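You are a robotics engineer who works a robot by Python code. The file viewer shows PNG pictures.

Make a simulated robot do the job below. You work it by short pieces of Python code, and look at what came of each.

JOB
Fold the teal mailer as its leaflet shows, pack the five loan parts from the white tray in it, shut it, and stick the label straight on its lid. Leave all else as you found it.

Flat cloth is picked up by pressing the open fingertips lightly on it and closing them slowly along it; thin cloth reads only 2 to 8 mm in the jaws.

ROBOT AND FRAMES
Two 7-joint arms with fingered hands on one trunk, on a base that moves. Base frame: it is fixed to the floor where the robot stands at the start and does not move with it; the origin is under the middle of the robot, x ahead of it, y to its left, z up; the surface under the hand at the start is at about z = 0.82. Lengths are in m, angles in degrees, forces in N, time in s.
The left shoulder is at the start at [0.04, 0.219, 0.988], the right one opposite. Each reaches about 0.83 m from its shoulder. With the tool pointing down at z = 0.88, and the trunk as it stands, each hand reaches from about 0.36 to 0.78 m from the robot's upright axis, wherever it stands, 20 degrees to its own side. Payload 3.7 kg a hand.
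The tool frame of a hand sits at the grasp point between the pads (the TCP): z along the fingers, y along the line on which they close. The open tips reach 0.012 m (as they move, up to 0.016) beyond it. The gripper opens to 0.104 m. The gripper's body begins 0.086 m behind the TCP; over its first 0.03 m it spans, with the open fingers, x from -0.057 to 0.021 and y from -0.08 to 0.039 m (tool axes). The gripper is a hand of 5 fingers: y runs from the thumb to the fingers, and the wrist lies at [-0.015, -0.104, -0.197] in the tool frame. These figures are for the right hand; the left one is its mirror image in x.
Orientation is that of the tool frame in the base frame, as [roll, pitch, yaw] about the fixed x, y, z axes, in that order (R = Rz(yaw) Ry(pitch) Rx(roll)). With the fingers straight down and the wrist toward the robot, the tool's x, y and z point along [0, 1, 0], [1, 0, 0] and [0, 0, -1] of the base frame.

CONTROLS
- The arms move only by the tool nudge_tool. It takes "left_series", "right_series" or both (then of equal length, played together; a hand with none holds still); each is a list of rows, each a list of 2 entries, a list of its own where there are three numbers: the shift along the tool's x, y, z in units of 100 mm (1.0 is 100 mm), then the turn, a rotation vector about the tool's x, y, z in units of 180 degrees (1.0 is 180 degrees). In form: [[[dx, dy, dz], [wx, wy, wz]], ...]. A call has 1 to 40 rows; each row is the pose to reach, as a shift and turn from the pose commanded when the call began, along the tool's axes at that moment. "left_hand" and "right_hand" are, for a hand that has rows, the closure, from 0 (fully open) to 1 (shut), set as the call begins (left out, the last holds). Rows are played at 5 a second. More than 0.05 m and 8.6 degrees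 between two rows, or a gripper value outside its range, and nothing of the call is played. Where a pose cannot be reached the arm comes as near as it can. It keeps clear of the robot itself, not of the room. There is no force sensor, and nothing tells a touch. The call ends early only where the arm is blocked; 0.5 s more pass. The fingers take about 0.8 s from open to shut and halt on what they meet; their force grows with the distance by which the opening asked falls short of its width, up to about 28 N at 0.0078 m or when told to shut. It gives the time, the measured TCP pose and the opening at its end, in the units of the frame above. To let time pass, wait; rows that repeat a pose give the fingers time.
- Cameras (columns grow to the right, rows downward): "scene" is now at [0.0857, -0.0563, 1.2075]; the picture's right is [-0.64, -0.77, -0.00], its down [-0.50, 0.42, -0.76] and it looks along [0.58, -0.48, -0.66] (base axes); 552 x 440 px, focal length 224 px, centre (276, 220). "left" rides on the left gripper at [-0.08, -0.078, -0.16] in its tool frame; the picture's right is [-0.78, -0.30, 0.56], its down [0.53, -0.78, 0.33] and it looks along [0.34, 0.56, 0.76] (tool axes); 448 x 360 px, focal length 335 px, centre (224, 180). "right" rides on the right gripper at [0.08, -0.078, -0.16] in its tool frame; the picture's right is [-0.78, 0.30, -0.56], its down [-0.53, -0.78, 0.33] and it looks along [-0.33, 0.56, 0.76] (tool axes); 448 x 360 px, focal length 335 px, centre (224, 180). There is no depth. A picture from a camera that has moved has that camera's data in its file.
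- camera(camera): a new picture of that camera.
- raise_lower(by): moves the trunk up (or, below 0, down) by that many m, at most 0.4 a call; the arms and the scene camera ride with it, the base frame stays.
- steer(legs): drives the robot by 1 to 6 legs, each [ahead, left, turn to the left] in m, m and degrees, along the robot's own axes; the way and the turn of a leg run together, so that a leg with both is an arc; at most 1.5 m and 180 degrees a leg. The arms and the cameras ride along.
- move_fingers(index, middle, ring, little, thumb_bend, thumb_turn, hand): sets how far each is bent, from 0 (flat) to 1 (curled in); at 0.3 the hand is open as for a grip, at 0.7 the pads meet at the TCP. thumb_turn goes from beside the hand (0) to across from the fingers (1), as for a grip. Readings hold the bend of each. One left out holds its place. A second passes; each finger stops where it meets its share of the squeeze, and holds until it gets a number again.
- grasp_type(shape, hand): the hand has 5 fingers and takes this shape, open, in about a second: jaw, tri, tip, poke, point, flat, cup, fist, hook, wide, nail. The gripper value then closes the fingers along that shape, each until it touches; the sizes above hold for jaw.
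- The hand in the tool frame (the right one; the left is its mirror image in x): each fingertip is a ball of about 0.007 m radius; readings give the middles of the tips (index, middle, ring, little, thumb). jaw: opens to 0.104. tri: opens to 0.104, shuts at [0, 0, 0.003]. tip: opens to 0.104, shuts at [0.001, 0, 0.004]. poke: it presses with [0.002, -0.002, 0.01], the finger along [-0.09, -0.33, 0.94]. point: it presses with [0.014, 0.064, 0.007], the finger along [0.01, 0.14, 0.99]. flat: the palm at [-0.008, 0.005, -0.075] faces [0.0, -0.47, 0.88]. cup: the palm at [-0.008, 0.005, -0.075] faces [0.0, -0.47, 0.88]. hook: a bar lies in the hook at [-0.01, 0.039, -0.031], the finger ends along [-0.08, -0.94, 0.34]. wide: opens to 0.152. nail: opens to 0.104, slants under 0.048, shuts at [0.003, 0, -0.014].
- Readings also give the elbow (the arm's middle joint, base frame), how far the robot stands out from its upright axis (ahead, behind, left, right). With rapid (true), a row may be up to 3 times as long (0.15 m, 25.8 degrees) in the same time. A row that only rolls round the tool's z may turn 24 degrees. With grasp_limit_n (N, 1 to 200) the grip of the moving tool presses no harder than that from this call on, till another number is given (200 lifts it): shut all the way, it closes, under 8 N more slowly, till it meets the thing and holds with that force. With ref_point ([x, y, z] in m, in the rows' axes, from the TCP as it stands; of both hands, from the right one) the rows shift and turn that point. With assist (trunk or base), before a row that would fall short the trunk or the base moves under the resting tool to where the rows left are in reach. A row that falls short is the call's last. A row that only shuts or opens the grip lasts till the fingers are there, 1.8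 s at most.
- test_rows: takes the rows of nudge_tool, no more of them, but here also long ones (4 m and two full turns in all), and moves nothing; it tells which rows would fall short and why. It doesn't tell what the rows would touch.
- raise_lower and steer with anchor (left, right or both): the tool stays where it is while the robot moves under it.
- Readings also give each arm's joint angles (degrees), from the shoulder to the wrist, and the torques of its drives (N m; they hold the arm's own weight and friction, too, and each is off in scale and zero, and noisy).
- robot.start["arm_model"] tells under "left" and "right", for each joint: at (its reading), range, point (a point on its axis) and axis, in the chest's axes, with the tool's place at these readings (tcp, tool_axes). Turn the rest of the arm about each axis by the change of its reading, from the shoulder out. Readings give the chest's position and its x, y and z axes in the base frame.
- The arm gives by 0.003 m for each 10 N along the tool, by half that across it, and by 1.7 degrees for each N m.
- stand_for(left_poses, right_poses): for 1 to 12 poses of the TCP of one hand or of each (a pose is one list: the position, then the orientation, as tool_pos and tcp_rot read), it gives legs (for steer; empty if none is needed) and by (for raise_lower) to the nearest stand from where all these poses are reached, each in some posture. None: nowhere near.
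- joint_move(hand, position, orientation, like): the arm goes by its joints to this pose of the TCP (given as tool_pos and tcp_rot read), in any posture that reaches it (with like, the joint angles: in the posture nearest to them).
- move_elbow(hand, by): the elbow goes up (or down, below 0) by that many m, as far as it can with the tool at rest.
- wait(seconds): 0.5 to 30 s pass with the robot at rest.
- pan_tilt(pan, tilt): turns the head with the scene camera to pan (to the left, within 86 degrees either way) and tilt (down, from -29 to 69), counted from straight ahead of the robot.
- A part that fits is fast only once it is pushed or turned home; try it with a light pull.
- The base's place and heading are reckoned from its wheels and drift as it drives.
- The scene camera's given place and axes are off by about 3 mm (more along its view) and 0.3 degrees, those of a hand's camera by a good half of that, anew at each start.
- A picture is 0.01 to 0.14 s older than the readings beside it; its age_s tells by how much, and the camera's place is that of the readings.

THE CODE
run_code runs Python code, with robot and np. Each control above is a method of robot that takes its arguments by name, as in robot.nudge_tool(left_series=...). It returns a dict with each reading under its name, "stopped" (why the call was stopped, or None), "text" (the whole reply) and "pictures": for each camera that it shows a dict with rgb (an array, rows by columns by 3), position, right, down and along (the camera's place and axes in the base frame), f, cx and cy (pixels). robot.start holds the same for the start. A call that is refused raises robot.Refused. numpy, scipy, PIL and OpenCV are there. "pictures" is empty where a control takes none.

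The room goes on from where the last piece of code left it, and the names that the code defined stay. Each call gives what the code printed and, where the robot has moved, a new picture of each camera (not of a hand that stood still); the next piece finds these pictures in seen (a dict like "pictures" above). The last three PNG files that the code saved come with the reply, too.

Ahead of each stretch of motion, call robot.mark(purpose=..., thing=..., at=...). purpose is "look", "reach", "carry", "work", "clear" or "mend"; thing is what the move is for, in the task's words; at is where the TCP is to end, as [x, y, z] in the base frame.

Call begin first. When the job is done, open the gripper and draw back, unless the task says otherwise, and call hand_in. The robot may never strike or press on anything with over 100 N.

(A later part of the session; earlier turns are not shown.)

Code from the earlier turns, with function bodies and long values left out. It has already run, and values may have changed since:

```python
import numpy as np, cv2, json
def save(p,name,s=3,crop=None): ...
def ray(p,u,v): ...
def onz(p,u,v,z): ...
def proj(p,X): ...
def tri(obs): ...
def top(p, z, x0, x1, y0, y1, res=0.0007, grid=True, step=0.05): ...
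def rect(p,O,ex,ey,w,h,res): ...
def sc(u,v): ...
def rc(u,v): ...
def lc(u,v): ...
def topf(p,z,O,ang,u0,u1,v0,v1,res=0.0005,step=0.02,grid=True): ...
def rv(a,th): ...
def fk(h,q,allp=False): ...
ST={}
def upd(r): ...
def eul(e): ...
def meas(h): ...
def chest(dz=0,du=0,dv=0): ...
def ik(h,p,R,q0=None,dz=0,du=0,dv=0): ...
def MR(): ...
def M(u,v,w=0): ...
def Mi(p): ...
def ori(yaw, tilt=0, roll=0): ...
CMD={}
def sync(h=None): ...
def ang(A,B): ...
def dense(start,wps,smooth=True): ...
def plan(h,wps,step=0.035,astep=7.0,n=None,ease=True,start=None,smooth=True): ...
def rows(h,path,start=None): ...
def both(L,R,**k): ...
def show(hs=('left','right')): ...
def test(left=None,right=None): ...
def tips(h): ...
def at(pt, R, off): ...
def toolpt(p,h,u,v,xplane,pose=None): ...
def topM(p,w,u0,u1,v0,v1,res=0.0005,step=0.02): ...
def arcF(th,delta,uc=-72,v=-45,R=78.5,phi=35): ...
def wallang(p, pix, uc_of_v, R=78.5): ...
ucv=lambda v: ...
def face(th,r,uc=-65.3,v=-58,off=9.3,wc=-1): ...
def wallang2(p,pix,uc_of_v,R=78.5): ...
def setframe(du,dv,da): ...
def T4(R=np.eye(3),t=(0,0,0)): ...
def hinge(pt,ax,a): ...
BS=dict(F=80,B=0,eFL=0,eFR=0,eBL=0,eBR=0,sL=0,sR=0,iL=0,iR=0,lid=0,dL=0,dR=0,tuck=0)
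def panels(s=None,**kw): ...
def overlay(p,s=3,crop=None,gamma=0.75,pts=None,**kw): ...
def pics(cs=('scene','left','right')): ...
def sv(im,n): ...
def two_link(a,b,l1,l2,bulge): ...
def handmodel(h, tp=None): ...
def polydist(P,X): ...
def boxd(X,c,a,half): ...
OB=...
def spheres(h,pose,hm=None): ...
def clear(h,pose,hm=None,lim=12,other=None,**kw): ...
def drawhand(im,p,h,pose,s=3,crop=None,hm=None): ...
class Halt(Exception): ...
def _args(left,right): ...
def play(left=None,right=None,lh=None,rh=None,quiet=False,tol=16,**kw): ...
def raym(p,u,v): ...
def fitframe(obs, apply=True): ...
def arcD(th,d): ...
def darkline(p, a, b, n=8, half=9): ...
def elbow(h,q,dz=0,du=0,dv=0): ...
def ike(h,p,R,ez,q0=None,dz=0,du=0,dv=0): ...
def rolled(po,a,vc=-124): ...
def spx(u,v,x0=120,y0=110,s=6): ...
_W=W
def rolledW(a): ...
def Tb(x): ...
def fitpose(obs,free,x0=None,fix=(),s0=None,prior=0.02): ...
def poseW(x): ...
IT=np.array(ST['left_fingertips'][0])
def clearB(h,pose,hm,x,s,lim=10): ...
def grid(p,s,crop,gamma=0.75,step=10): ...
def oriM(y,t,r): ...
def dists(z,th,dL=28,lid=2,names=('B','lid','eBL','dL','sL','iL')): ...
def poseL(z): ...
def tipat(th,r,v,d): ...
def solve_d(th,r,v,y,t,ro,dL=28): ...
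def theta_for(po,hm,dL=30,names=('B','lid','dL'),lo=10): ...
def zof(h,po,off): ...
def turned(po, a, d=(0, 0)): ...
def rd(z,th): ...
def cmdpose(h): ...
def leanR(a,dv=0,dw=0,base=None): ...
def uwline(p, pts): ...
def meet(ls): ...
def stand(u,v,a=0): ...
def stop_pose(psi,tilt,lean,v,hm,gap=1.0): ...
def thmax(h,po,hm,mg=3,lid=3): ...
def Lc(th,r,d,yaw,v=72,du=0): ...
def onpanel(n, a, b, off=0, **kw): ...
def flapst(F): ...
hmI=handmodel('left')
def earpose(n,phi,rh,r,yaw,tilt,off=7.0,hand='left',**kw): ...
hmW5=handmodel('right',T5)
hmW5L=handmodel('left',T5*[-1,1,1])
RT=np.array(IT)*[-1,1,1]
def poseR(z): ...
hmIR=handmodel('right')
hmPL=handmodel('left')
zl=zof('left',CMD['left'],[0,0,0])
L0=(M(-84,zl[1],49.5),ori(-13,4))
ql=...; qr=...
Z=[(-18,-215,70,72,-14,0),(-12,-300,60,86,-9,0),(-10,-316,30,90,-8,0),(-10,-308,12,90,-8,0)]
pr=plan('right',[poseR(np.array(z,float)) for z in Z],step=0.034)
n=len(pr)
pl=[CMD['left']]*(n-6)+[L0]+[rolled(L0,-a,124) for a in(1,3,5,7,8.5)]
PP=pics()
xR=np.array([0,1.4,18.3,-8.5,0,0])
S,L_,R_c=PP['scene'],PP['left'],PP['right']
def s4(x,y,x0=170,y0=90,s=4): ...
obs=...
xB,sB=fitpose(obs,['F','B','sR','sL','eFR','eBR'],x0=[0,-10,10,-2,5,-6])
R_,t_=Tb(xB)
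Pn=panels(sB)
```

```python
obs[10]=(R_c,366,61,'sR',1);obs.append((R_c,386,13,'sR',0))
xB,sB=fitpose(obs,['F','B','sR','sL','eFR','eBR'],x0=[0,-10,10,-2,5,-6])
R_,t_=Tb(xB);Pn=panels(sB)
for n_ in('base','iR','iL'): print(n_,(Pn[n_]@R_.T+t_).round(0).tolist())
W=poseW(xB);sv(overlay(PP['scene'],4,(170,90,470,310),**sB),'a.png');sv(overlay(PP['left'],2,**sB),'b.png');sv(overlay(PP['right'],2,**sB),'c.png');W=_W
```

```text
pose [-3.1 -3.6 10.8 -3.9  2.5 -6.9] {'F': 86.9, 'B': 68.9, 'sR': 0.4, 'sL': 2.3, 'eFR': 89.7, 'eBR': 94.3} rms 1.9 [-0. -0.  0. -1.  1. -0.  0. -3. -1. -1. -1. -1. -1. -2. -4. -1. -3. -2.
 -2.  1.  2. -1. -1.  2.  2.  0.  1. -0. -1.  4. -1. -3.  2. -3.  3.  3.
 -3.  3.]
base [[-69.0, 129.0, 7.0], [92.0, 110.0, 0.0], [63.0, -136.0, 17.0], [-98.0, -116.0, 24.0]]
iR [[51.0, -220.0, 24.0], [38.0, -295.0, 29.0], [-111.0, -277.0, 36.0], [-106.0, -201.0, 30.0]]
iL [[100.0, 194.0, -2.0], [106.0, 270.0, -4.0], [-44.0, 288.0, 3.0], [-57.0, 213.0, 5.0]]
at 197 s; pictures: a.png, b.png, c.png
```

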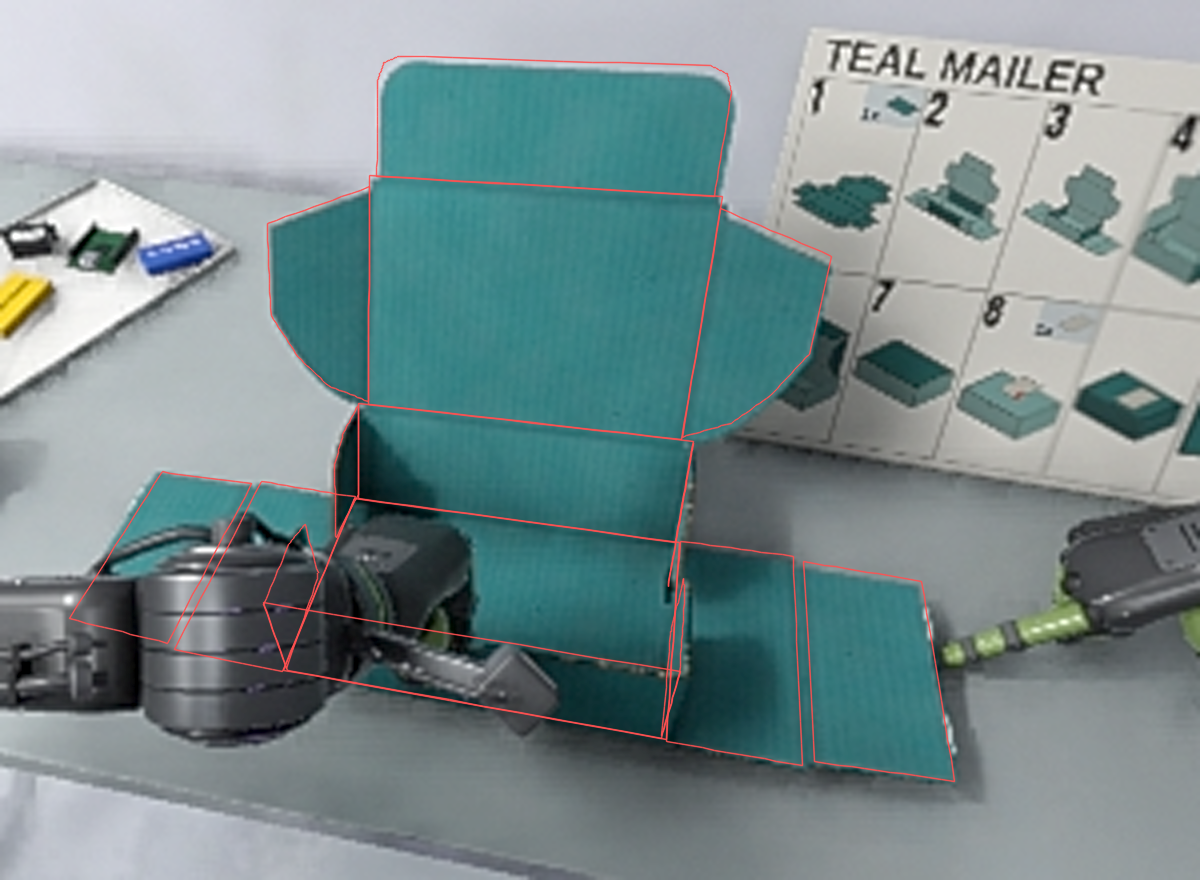

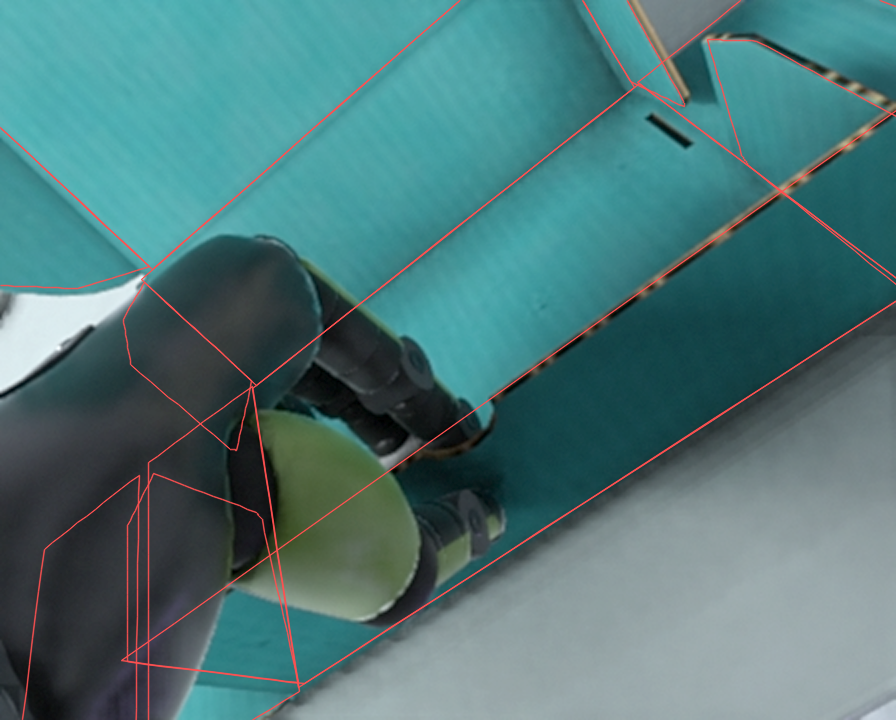

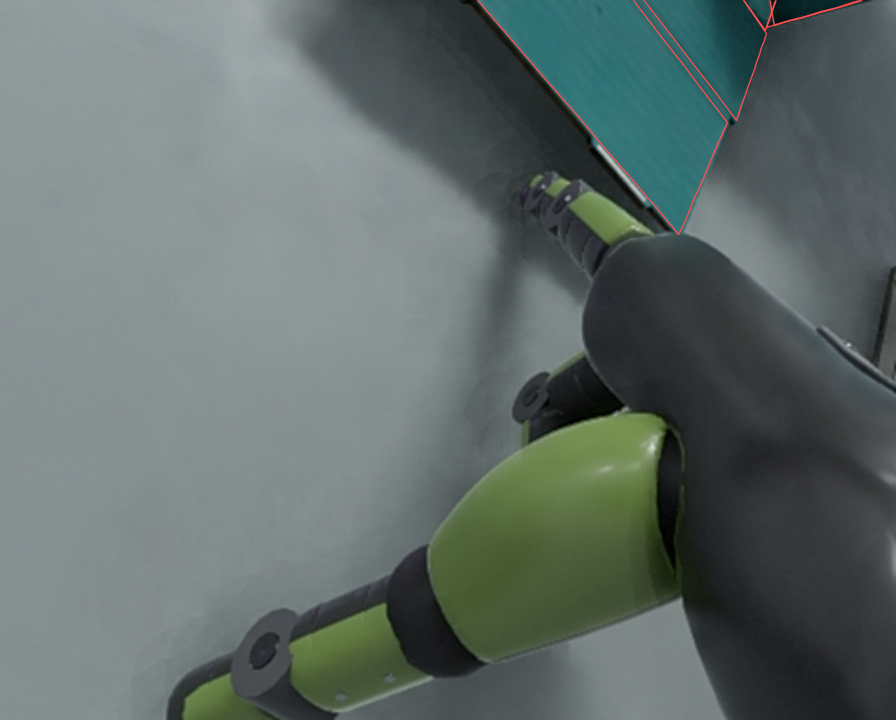

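```python
def Lh(yaw,w,a,u=-84): return rolled((M(u,zl[1],w),ori(yaw,4)),-a,124)
pl=[Lh(-12,49.5,10),Lh(-11,49.5,11),Lh(-10,49.5,11),Lh(-9,49.5,10),Lh(-8,49.5,8),Lh(-7,49.5,5),Lh(-6,49.5,2.5),Lh(-5.5,49,0),Lh(-5.5,46,0),Lh(-6,43.5,0,-85)]
Z=[(-10,-298,11,90,-7,0),(-10,-283,11,90,-7,0),(-10,-268,12,90,-7,0),(-10,-258,17,90,-6,0),(-10,-253,26,90,-5,0),(-10,-250,36,90,-3,0),(-10,-248,46,90,-1,0),(-10,-245,54,90,0,0),(-10,-243,59,90,1,0),(-10,-242,62,90,2,0)]
pr=[poseR(np.array(z,float)) for z in Z]
robot.mark(purpose='work',thing='right side wall of the teal mailer (fold up)',at=pr[-1][0].round(3).tolist())
play(left=pl,right=pr)
PP=pics();print(tips('right').round(0))
sv(overlay(PP['scene'],4,(170,90,470,310),sR=25,iR=10),'a.png');sv(overlay(PP['left'],2,sR=25,iR=10),'b.png');sv(overlay(PP['right'],2,sR=25,iR=10),'c.png')
```

```text
left M [-83.   13.9  50.1] err [2.  0.8 6.6] aerr 0.4 gap 0.0 q [62.7, 21.5, -83.5, 128.2, 25.2, -100.0, 83.6] tq [6.71, 0.66, 4.03, 2.36, 0.13, 0.35, -0.08]
right M [   2.8 -336.4   34.3] err [0.7 0.6 0.7] aerr 0.4 gap 0.1537 q [73.1, 71.7, -84.9, 83.4, 125.4, -70.6, -83.9] tq [10.66, 1.71, 6.98, 0.17, 0.98, 0.08, 0.02]
[[ -11. -241.   61.]
 [  13. -345.   91.]
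 [  27. -347.   98.]
 [  39. -348.  101.]
 [ -32. -407.   39.]]
at 199 s; pictures: scene, right, left, a.png, b.png, c.png
```

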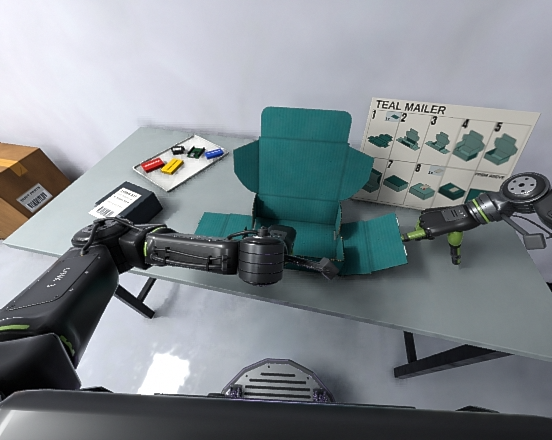

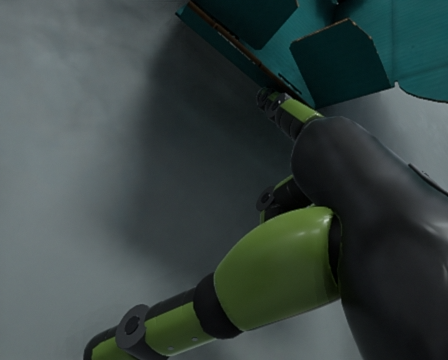

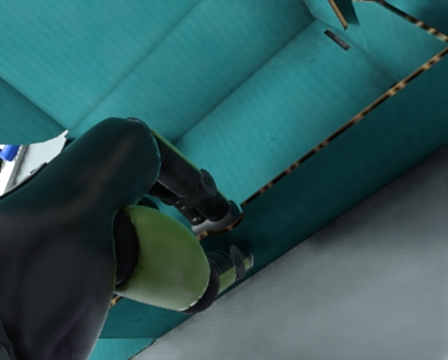

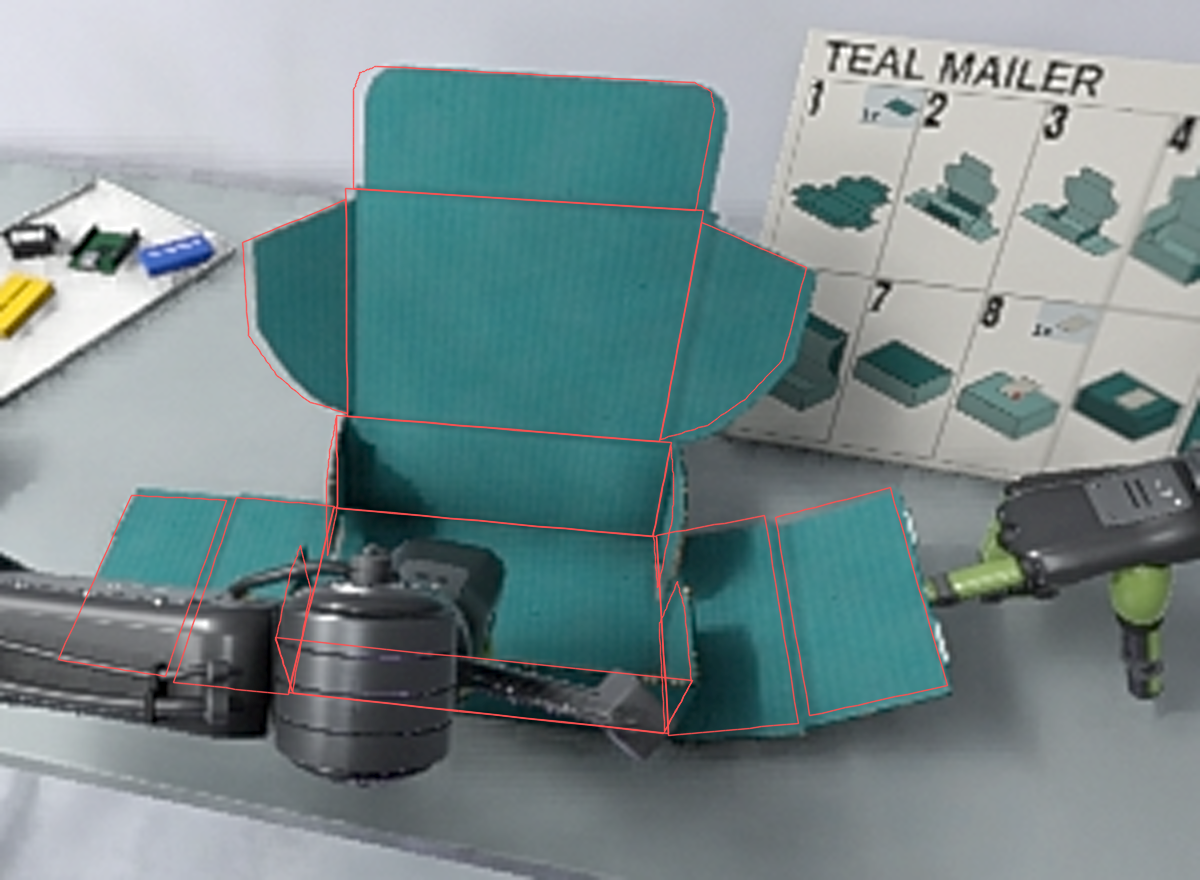

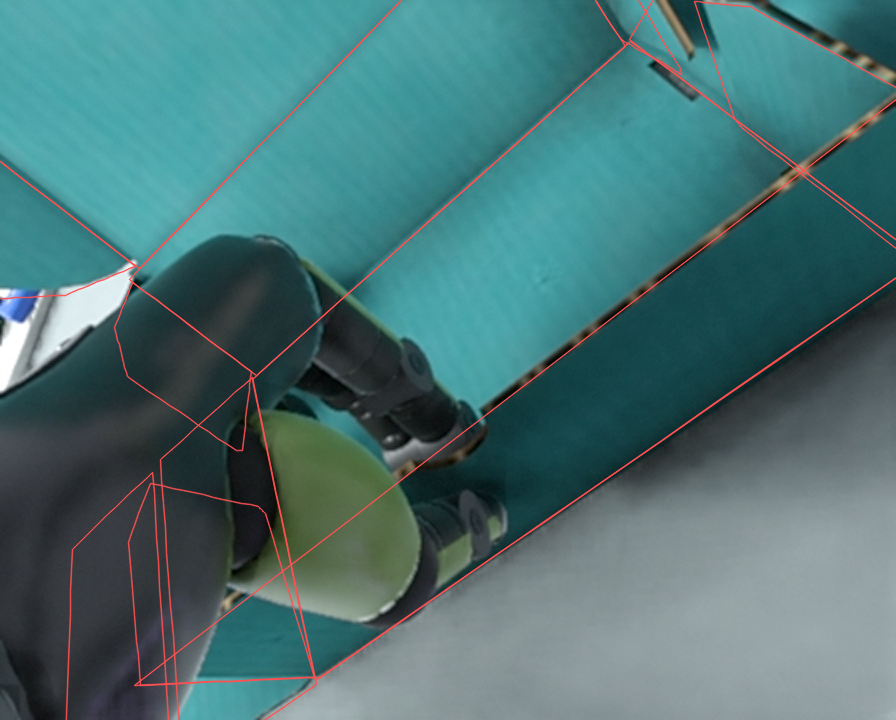

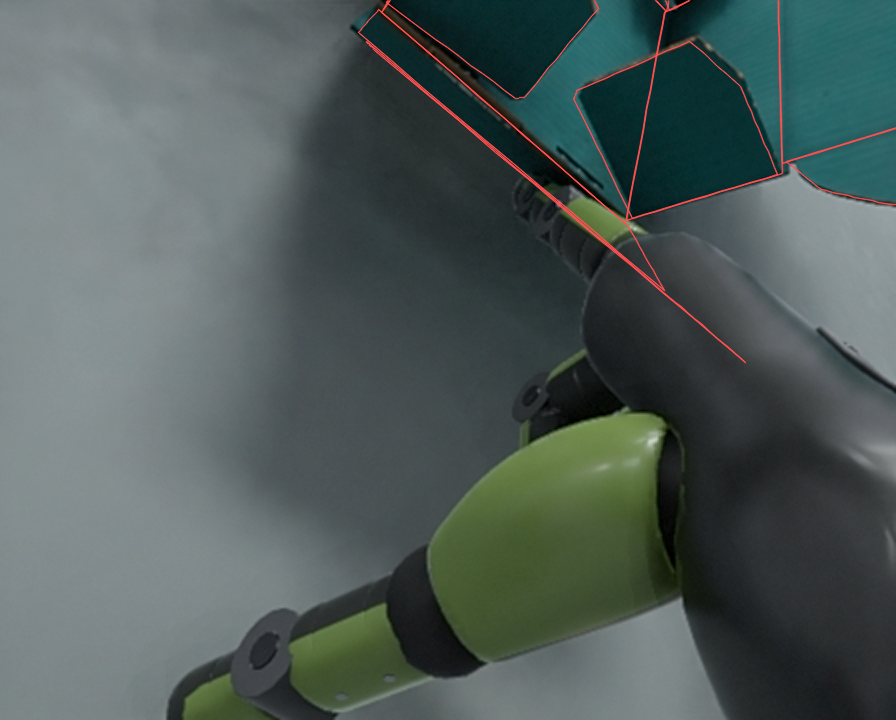

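```python
setframe(0,-1.5,0)
def wingpt(side,th,be,rho,u=-10,off=8.4):
    g=1 if side=='L' else -1
    return onpanel('i'+side,u,g*(209+rho),-off,**{'s'+side:th,'i'+side:be})
ST_=[(30,20,40,2),(42,24,42,5),(55,26,42,8),(68,26,42,10),(80,26,42,10),(90,28,42,10),(90,36,42,10)]
wp=[poseR(np.r_[wingpt('R',th,be,rho),90,t,0]) for th,be,rho,t in ST_]
for (th,be,rho,t),po in zip(ST_,wp): print(zof('right',po,RT)[:3].round(0),clear('right',po,hmIR,lim=15,sR=th,iR=be,other=spheres('left',meas('left'),hmPL)))
pr=plan('right',wp,step=0.022)
print(len(pr))
robot.mark(purpose='work',thing='right side wall of the teal mailer (fold up)',at=pr[-1][0].round(3).tolist())
play(right=pr)
PP=pics();print(tips('right').round(0))
sv(overlay(PP['scene'],5,(220,130,420,300),sR=90,iR=34),'a.png');sv(overlay(PP['left'],2,sR=90,iR=34),'b.png');sv(overlay(PP['right'],2,sR=90,iR=34),'c.png')
```

```text
[ -10. -229.   70.] idx-iR -4
[ -10. -211.   94.] idx-iR 0
[ -10. -186.  112.] idx-iR 0
[ -10. -160.  123.] idx-iR 0
[ -10. -134.  128.] idx-iR 0
[ -10. -110.  127.] idx-iR 1
[ -10. -104.  125.] idx-iR 1
9
right M [   2.3 -194.1   84.9] err [ 0.2 -0.   1.3] aerr 0.3 gap 0.1585 q [78.9, 64.9, -85.4, 97.0, 126.9, -60.0, -66.4] tq [11.04, 0.88, 7.28, 1.26, 0.84, 0.2, -0.03]
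[[ -18. -101.  134.]
 [  12. -211.  140.]
 [  27. -214.  146.]
 [  38. -215.  150.]
 [ -32. -264.   79.]]
at 202 s; pictures: scene, right, a.png, b.png, c.png
```

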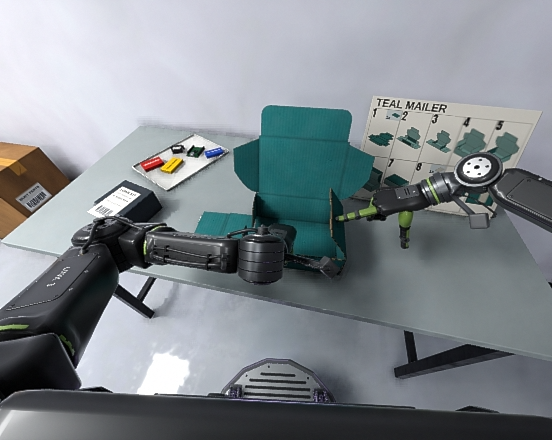

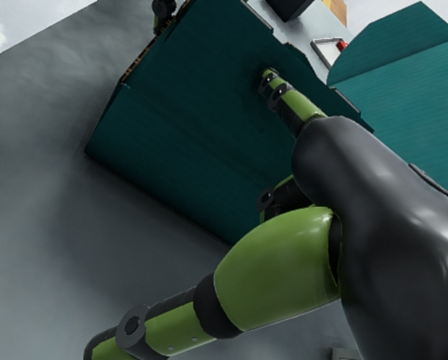

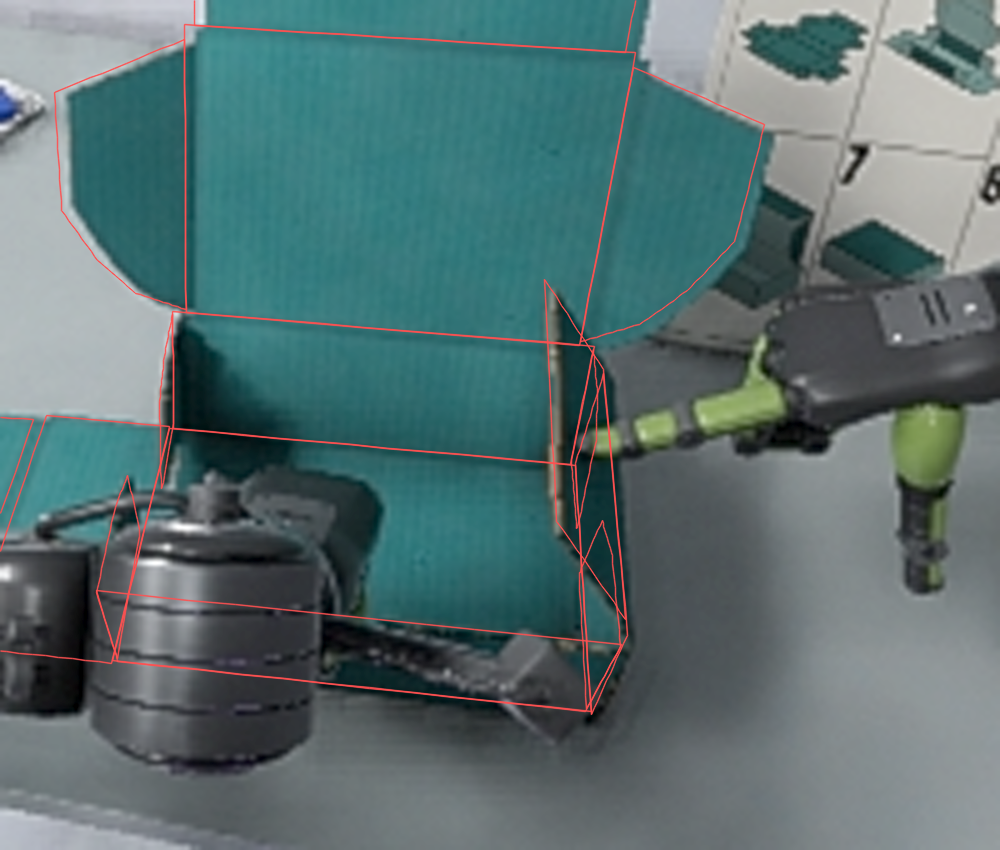

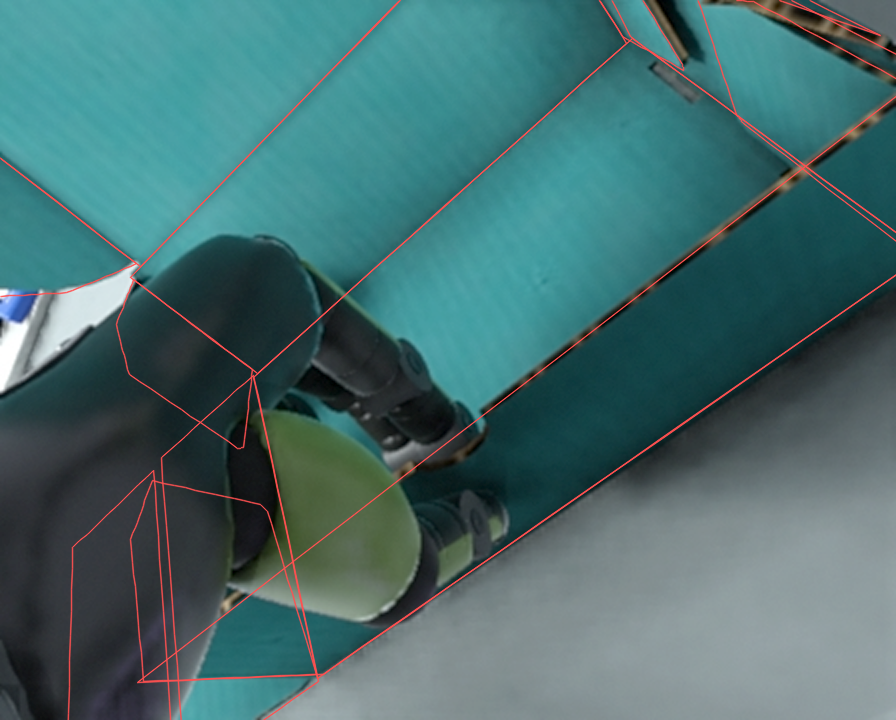

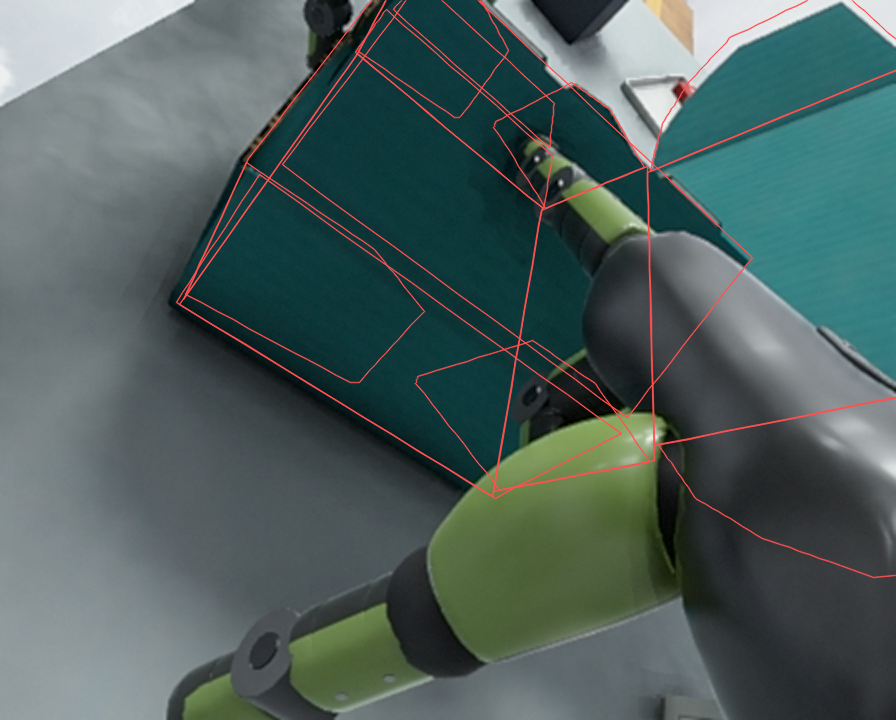

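```python
ST_=[(80,22,42,10),(66,14,42,8),(52,6,42,6),(42,2,44,4)]
pr=plan('right',[poseR(np.r_[wingpt('R',th,be,rho),90,t,0]) for th,be,rho,t in ST_],step=0.028)
robot.mark(purpose='clear',thing='right side wall of the teal mailer',at=pr[-1][0].round(3).tolist())
play(right=pr)
PP=pics();print(tips('right').round(0))
sv(overlay(PP['scene'],5,(220,130,440,300),sR=52,iR=2),'a.png');sv(overlay(PP['right'],2,sR=52,iR=2),'c.png')
c,a,hf=OB['disp'];print([Mi(c+rv([0,0,1],a)@(hf*[i,j,1])).round(0) for i in(1,-1) for j in(1,-1)])
im=grid(PP['scene'],6,(60,120,240,260),gamma=0.9)
for i in(1,-1):
  for j in(1,-1):
    for k in(1,-1):
        uv=(proj(PP['scene'],c+rv([0,0,1],a)@(hf*[i,j,k]))-[60,120])*6;cv2.circle(im,tuple(uv.astype(int).tolist()),4,(255,0,0),1)
sv(im,'b.png')
```

```text
right M [   2.  -318.7   50.9] err [-0.1 -0.2 -0.3] aerr 0.3 gap 0.154 q [74.2, 72.1, -83.8, 85.9, 126.8, -70.7, -81.9] tq [11.22, 2.84, 6.94, 0.41, 0.6, 0.24, 0.07]
[[ -11. -225.   83.]
 [  12. -329.  108.]
 [  26. -332.  114.]
 [  38. -333.  118.]
 [ -33. -389.   52.]]
[array([116., 523.,  72.]), array([ 79., 417.,  72.]), array([  7., 562.,  72.]), array([-30., 456.,  72.])]
at 203 s; pictures: scene, right, a.png, c.png, b.png
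```

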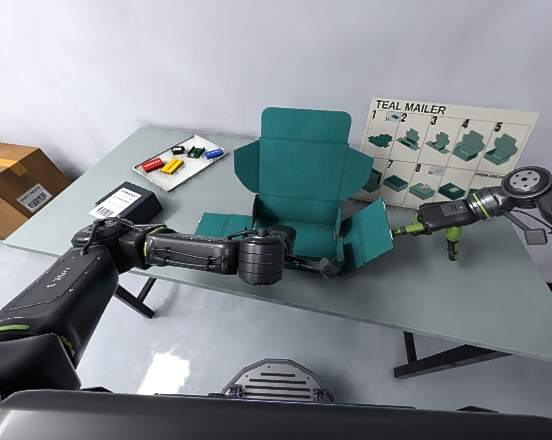

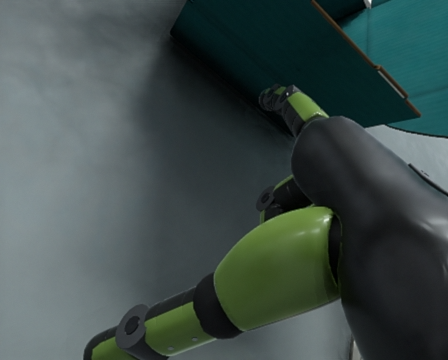

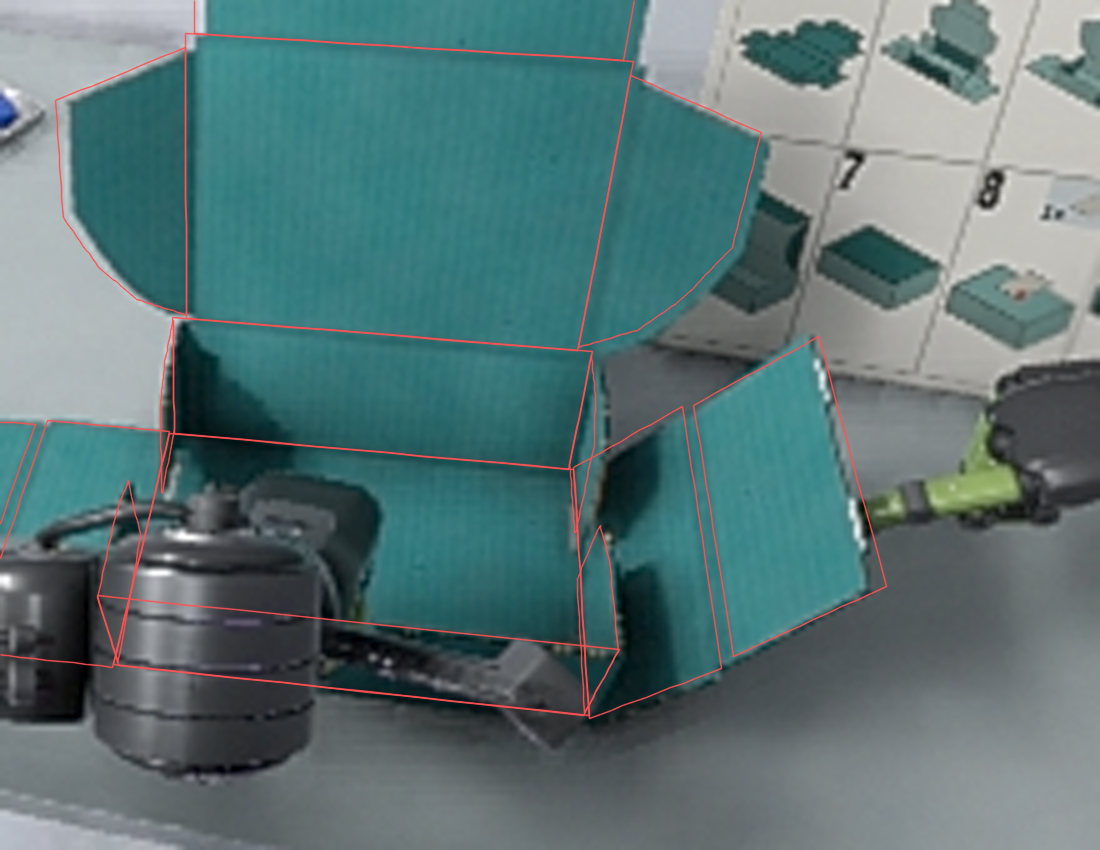

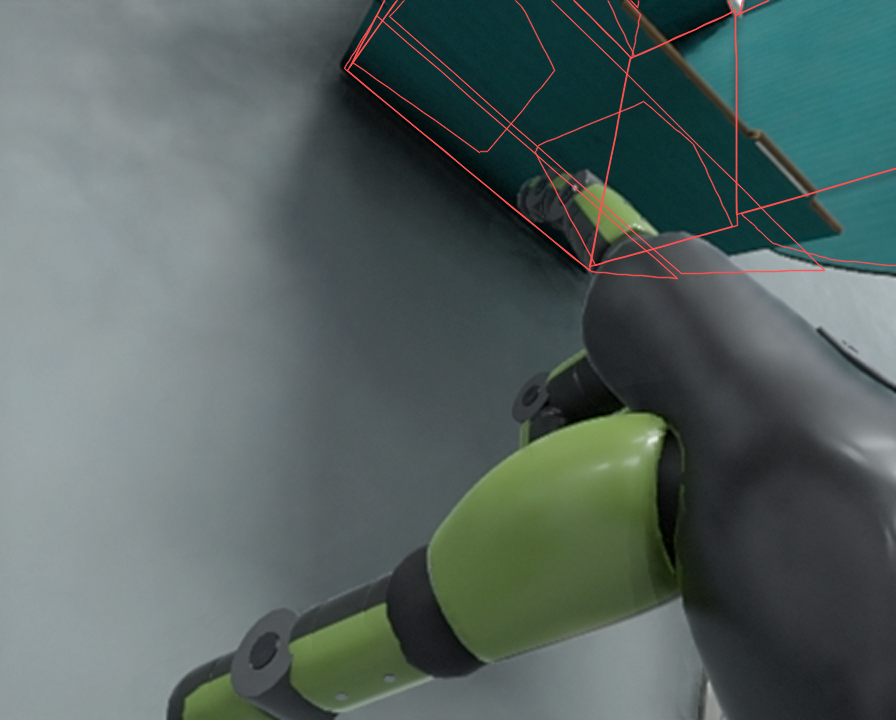

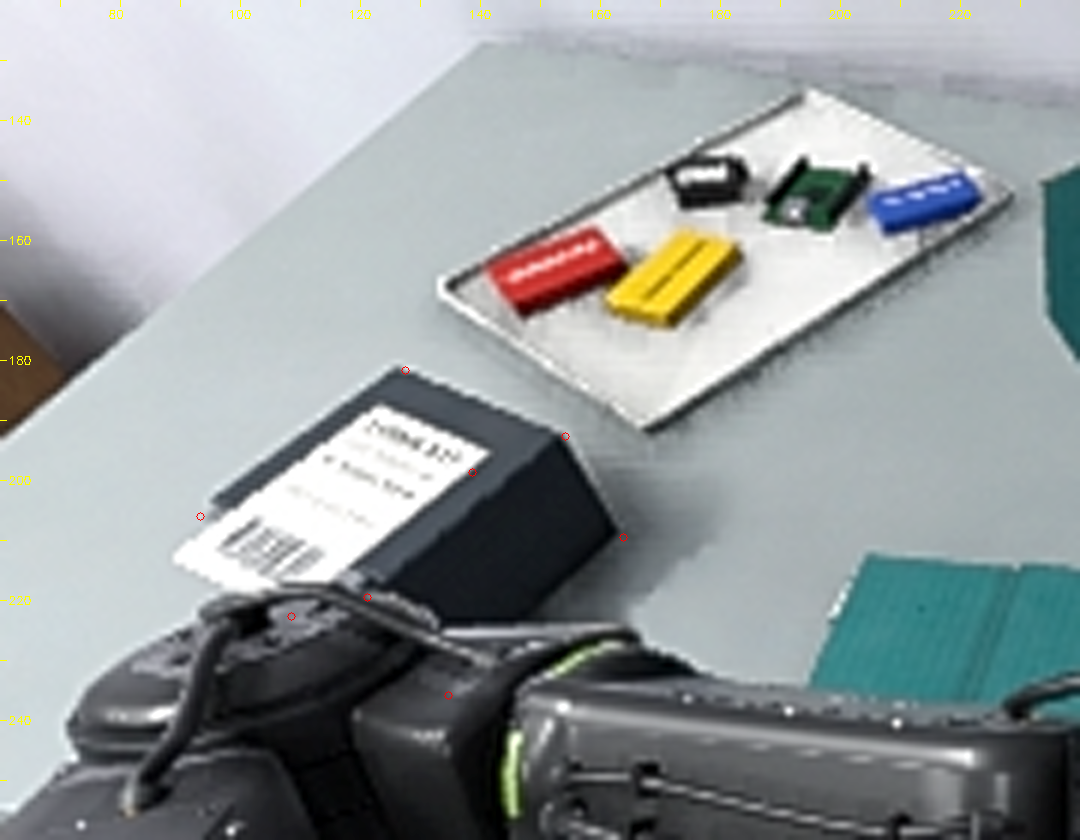

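```python
BS.update(sR=53,iR=8,F=86)
c,a,hf=OB['disp'];OB['label']=(c+rv([0,0,1],a)@np.array([-0.075,0,0.035]),a,np.array([0.025,0.034,0.003]))
zl=zof('left',CMD['left'],[0,0,0]);zr=zof('right',CMD['right'],[0,0,0]);print(zl.round(0),zr.round(0))
wr=[(M(-10,-335,95),ori(84,2)),(M(-40,-290,165),ori(68,0)),(M(-75,-170,170),ori(42,0)),(M(-86,-50,125),ori(20,3)),(M(-87,-14,92),ori(12,4)),(M(-87,-12,54),ori(11,4))]
wl=[(M(-85,14,62),ori(-6,4)),(M(-85,20,102),ori(-9,3)),(M(-80,130,120),ori(-30,-2)),(M(-80,270,105),ori(-52,-6)),(M(-82,375,75),ori(-62,-8))]
pr=plan('right',wr,step=0.042,astep=7.5);pl=plan('left',wl,step=0.04);print(len(pr),len(pl))
pl=[(M(-85,14,51),CMD['left'][1])]+pl;n=max(len(pl),len(pr));pl+= [pl[-1]]*(n-len(pl));pr=plan('right',wr,n=n)
ql=qr=None
for a,b in zip(pl,pr):
    ql,e1,_=ik('left',*a,ql);qr,e2,_=ik('right',*b,qr)
    print(Mi(a[0]).round(0),round(e1),ql[3].round(0),elbow('left',ql)[2].round(2),Mi(b[0]).round(0),round(e2),qr[3].round(0),qr[5].round(0),elbow('right',qr)[2].round(2),'|',clear('left',a,hmW5L,lim=12,other=spheres('right',b,hmW5)),'|',clear('right',b,hmW5,lim=14))
test(left=pl,right=pr)
for z in[(-45,308,12,-62,-7,0),(-45,300,12,-68,-7,0),(-30,308,12,-62,-7,0)]:
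    po=poseL(np.array(z,float));print(z,Mi(po[0]).round(0),ik('left',*po,ql)[0].round(0),clear('left',po,hmI,lim=40))
```

```text
[-85.  15.  43.  -6.   4.   0.] [   2. -318.   51.   90.    4.    0.]
14 13
[-85.  14.  51.] 0 128.0 1.0 [  -5. -332.   78.] 0 88.0 -72.0 1.12 |  | 
[-85.  14.  72.] 0 129.0 1.01 [ -13. -334.  106.] 0 94.0 -72.0 1.13 |  | 
[-85.  20. 102.] 0 131.0 1.03 [ -25. -319.  139.] 0 101.0 -71.0 1.14 |  | 
[-84.  36. 110.] 0 132.0 1.04 [ -37. -296.  163.] 0 109.0 -69.0 1.14 |  | 
[-83.  69. 116.] 0 133.0 1.05 [ -49. -269.  167.] 0 117.0 -64.0 1.14 |  | 
[-81. 108. 119.] 0 134.0 1.06 [ -61. -234.  169.] 0 126.0 -61.0 1.14 |  | 
[-80. 145. 120.] 0 132.0 1.07 [ -70. -195.  170.] 0 133.0 -62.0 1.14 |  | 
[-79. 181. 117.] 0 129.0 1.08 [ -77. -158.  169.] 0 138.0 -66.0 1.14 |  | 
[-80. 218. 113.] 0 126.0 1.09 [ -81. -122.  161.] 0 141.0 -72.0 1.14 |  | 
[-80. 254. 107.] 0 121.0 1.09 [-84. -86. 145.] 0 142.0 -80.0 1.13 |  | 
[-80. 288. 102.] 0 117.0 1.1 [-86. -55. 128.] 0 141.0 -89.0 1.12 |  | 
[-81. 319.  94.] 0 112.0 1.1 [-87. -25. 109.] 0 138.0 -96.0 1.1 |  | 
[-81. 349.  84.] 0 108.0 1.1 [-87. -13.  84.] 0 135.0 -99.0 1.08 |  | 
[-82. 375.  75.] 0 103.0 1.1 [-87. -12.  54.] 0 134.0 -97.0 1.07 |  | 
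every row is in reach
left fingertips at the last pose, as now bent (base frame): [[0.336, -0.099, 0.892], [0.352, -0.088, 0.892], [0.364, -0.08, 0.895], [0.38, -0.077, 0.907], [0.336, -0.085, 0.895]]
right fingertips at the last pose, as now bent (base frame): [[0.435, -0.451, 0.906], [0.337, -0.495, 0.931], [0.338, -0.51, 0.936], [0.339, -0.521, 0.94], [0.268, -0.464, 0.876]]
(-45, 308, 12, -62, -7, 0) [-80. 400.  -1.] [ 50.  76. -63.  95. 106. -61. -58.] idx-iL 18, idx-table 5, mid-table 21, ring-table 28, lit-table 36, th-table 10, lit-disp 30
(-45, 300, 12, -68, -7, 0) [-71. 396.  -1.] [ 51.  73. -62.  92. 106. -65. -64.] idx-iL 11, idx-table 5, mid-table 21, ring-table 28, lit-table 36, th-table 10, lit-disp 34
(-30, 308, 12, -62, -7, 0) [-65. 400.  -1.] [ 51.  74. -62.  92. 105. -63. -58.] idx-iL 18, idx-table 5, mid-table 21, ring-table 28, lit-table 36, th-table 10, palm-disp 38, ring-disp 37, lit-disp 25
at 203 s; pictures: scene
```

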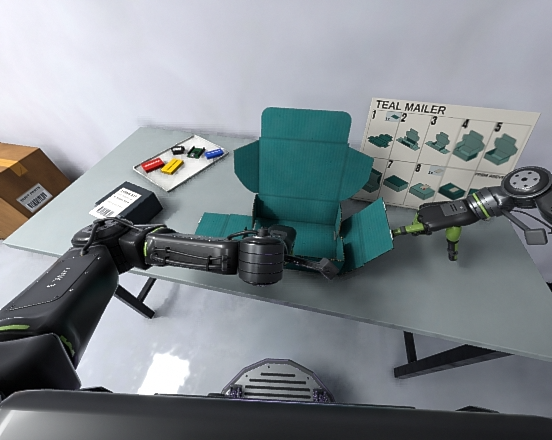

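```python
robot.mark(purpose='reach',thing='front wall of the teal mailer (right hand takes over the hold)',at=pr[-1][0].round(3).tolist())
play(left=[pl[0],(M(-85,14,58),pl[0][1])]+pl[1:],right=pr,lh=0.45,rh=0.45)
PP=pics();print(tips('right').round(1),ST['right_elbow'],ST['right_bend'])
sv(overlay(PP['scene'],4,(170,90,420,310)),'a.png');sv(overlay(PP['left'],2),'b.png');sv(overlay(PP['right'],2),'c.png')
```

```text
left M [-79.9 376.4  75.1] err [2.1 1.4 0.1] aerr 0.3 gap 0.0826 q [58.2, 77.6, -59.0, 103.1, 104.3, -70.2, -46.7] tq [7.12, 5.9, 7.71, 1.9, 0.47, 0.48, -0.18]
right M [-86.4 -11.4  54.4] err [0.6 0.6 0.4] aerr 0.4 gap 0.0874 q [79.3, 27.6, -97.3, 134.1, 34.5, -95.8, 99.6] tq [12.44, -0.06, 5.93, 0.95, -0.8, -0.08, 0.0]
[[ -43.1    3.7   50.1]
 [ -37.   -12.7   54.1]
 [ -32.9  -29.4   58.6]
 [ -30.5  -43.1   72.9]
 [-134.6  -20.2   48.9]] [0.3324, -0.7973, 1.0801] [0.37, 0.38, 0.38, 0.38, 0.38, 0.98]
at 208 s; pictures: scene, right, left, a.png, b.png, c.png
```

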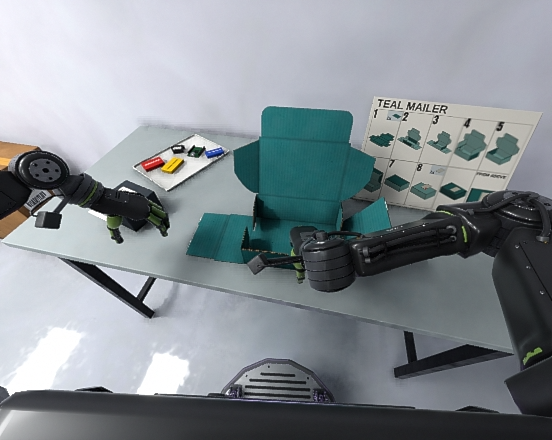

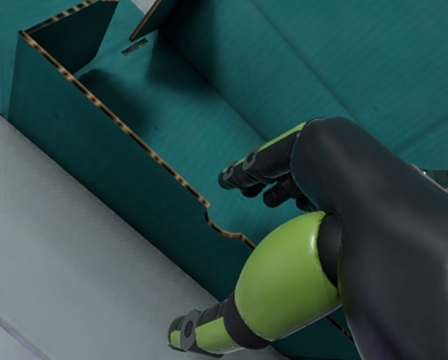

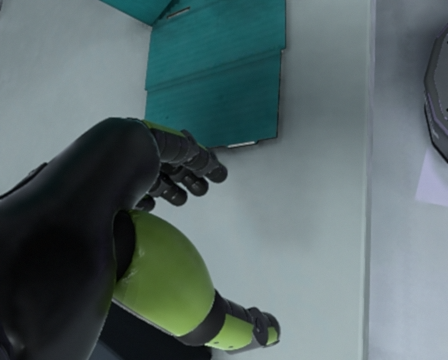

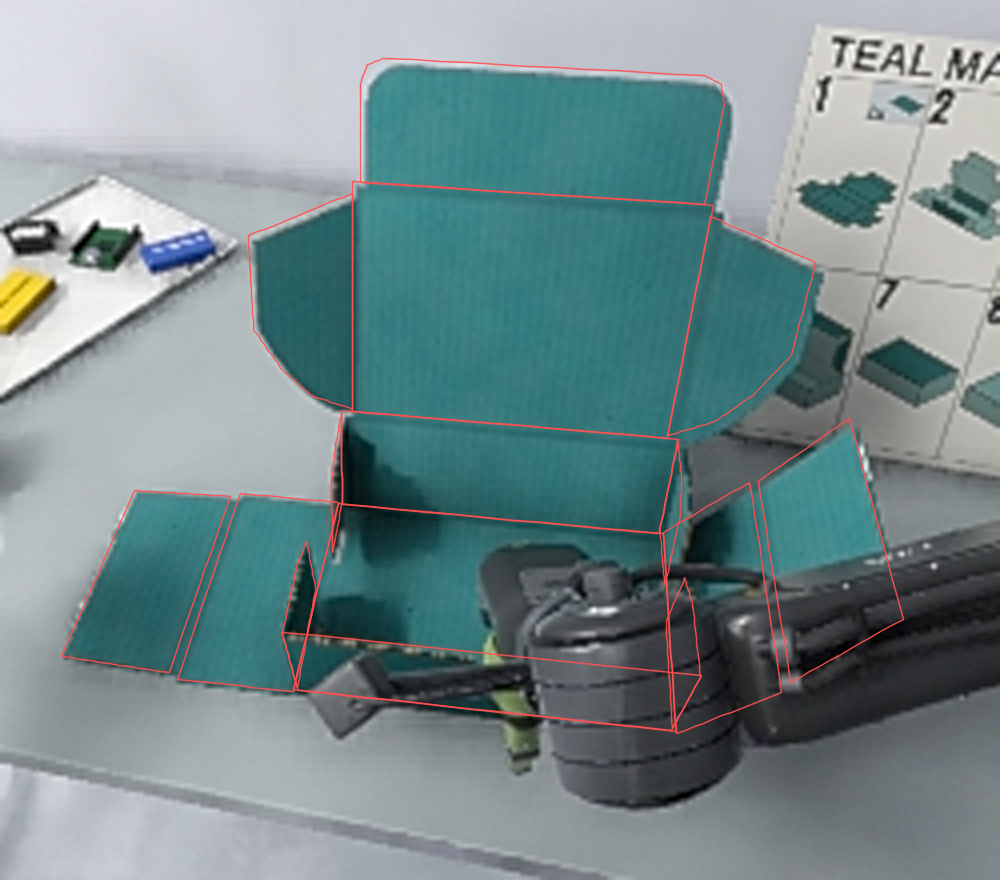

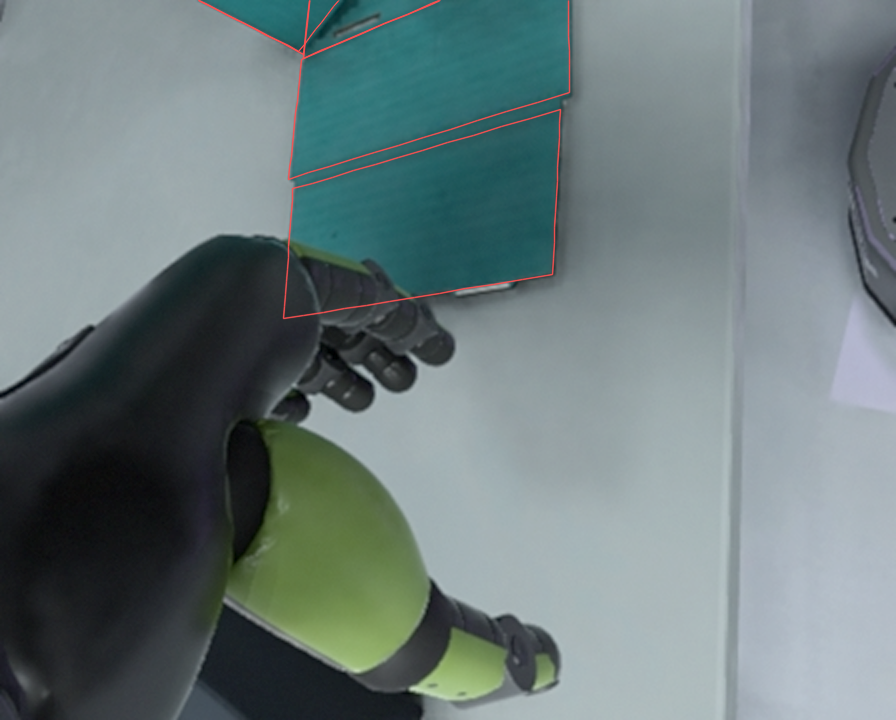

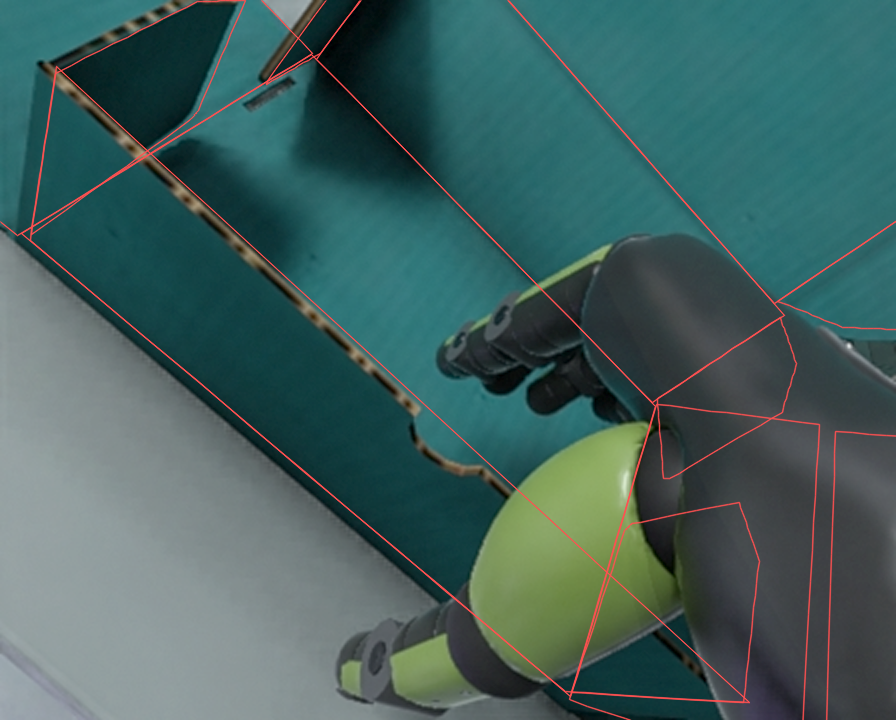

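```python
BS.update(F=83)
robot.mark(purpose='reach',thing='left side wall of the teal mailer (get under its edge)',at=poseL(np.array([-42,310,12,-64,-7,0.]))[0].round(3).tolist())
play(right=[CMD['right']],rh=1.0,quiet=True)
upd(robot.move_fingers(index=0.0,middle=1.0,ring=1.0,little=1.0,thumb_bend=0.18,thumb_turn=0.77,hand='left'))
print(ST['right_bend'],ST['left_bend'])
def Rh(yaw,w,a,u=-87): return rolled((M(u,-12,w),ori(yaw,4)),a,-124)
pr=[Rh(11,54,1),Rh(10,54,3),Rh(9,54,5.5),Rh(8,54,8),Rh(7.5,54,10),Rh(7,54,11),Rh(7,54,11)]
print(zof('left',CMD['left'],IT).round(0))
pl=plan('left',[poseL(np.array(z,float)) for z in[(-44,312,60,-63,-8,0),(-42,316,30,-64,-8,0),(-42,310,12,-64,-8,0)]],n=7)
play(left=pl,right=pr)
PP=pics();print(tips('left').round(0),ST['left_bend'])
xR=np.array([0,-1,13,6,1,0]);W=poseW(xR)
sv(overlay(PP['scene'],4,(150,90,420,310)),'a.png');sv(overlay(PP['left'],2),'b.png');sv(overlay(PP['right'],2),'c.png');W=_W
```

```text
[0.45, 0.72, 0.59, 0.59, 0.78, 1.0] [0.14, 0.77, 0.76, 0.74, 0.23, 0.75]
[-46. 282.  87. -62.  -8.   0.]
left M [-71.6 404.1   0.8] err [2.7 0.3 0.3] aerr 0.3 gap 0.1574 q [53.3, 74.9, -64.8, 93.4, 105.5, -63.4, -59.5] tq [7.26, 7.89, 7.89, 2.52, 0.5, 0.37, -0.16]
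right M [-85.7 -24.4  75.3] err [ 1.3 -0.   0.9] aerr 0.2 gap 0.0214 q [76.9, 36.6, -93.2, 139.9, 31.3, -90.3, 104.8] tq [11.49, -0.38, 5.75, 1.05, -0.88, -0.06, 0.06]
[[ -38.  308.   14.]
 [ -64.  412.   56.]
 [ -54.  424.   58.]
 [ -49.  432.   38.]
 [-135.  451.   18.]] [0.0, 0.98, 0.96, 0.85, 0.25, 0.76]
at 215 s; pictures: scene, right, left, a.png, b.png, c.png
```

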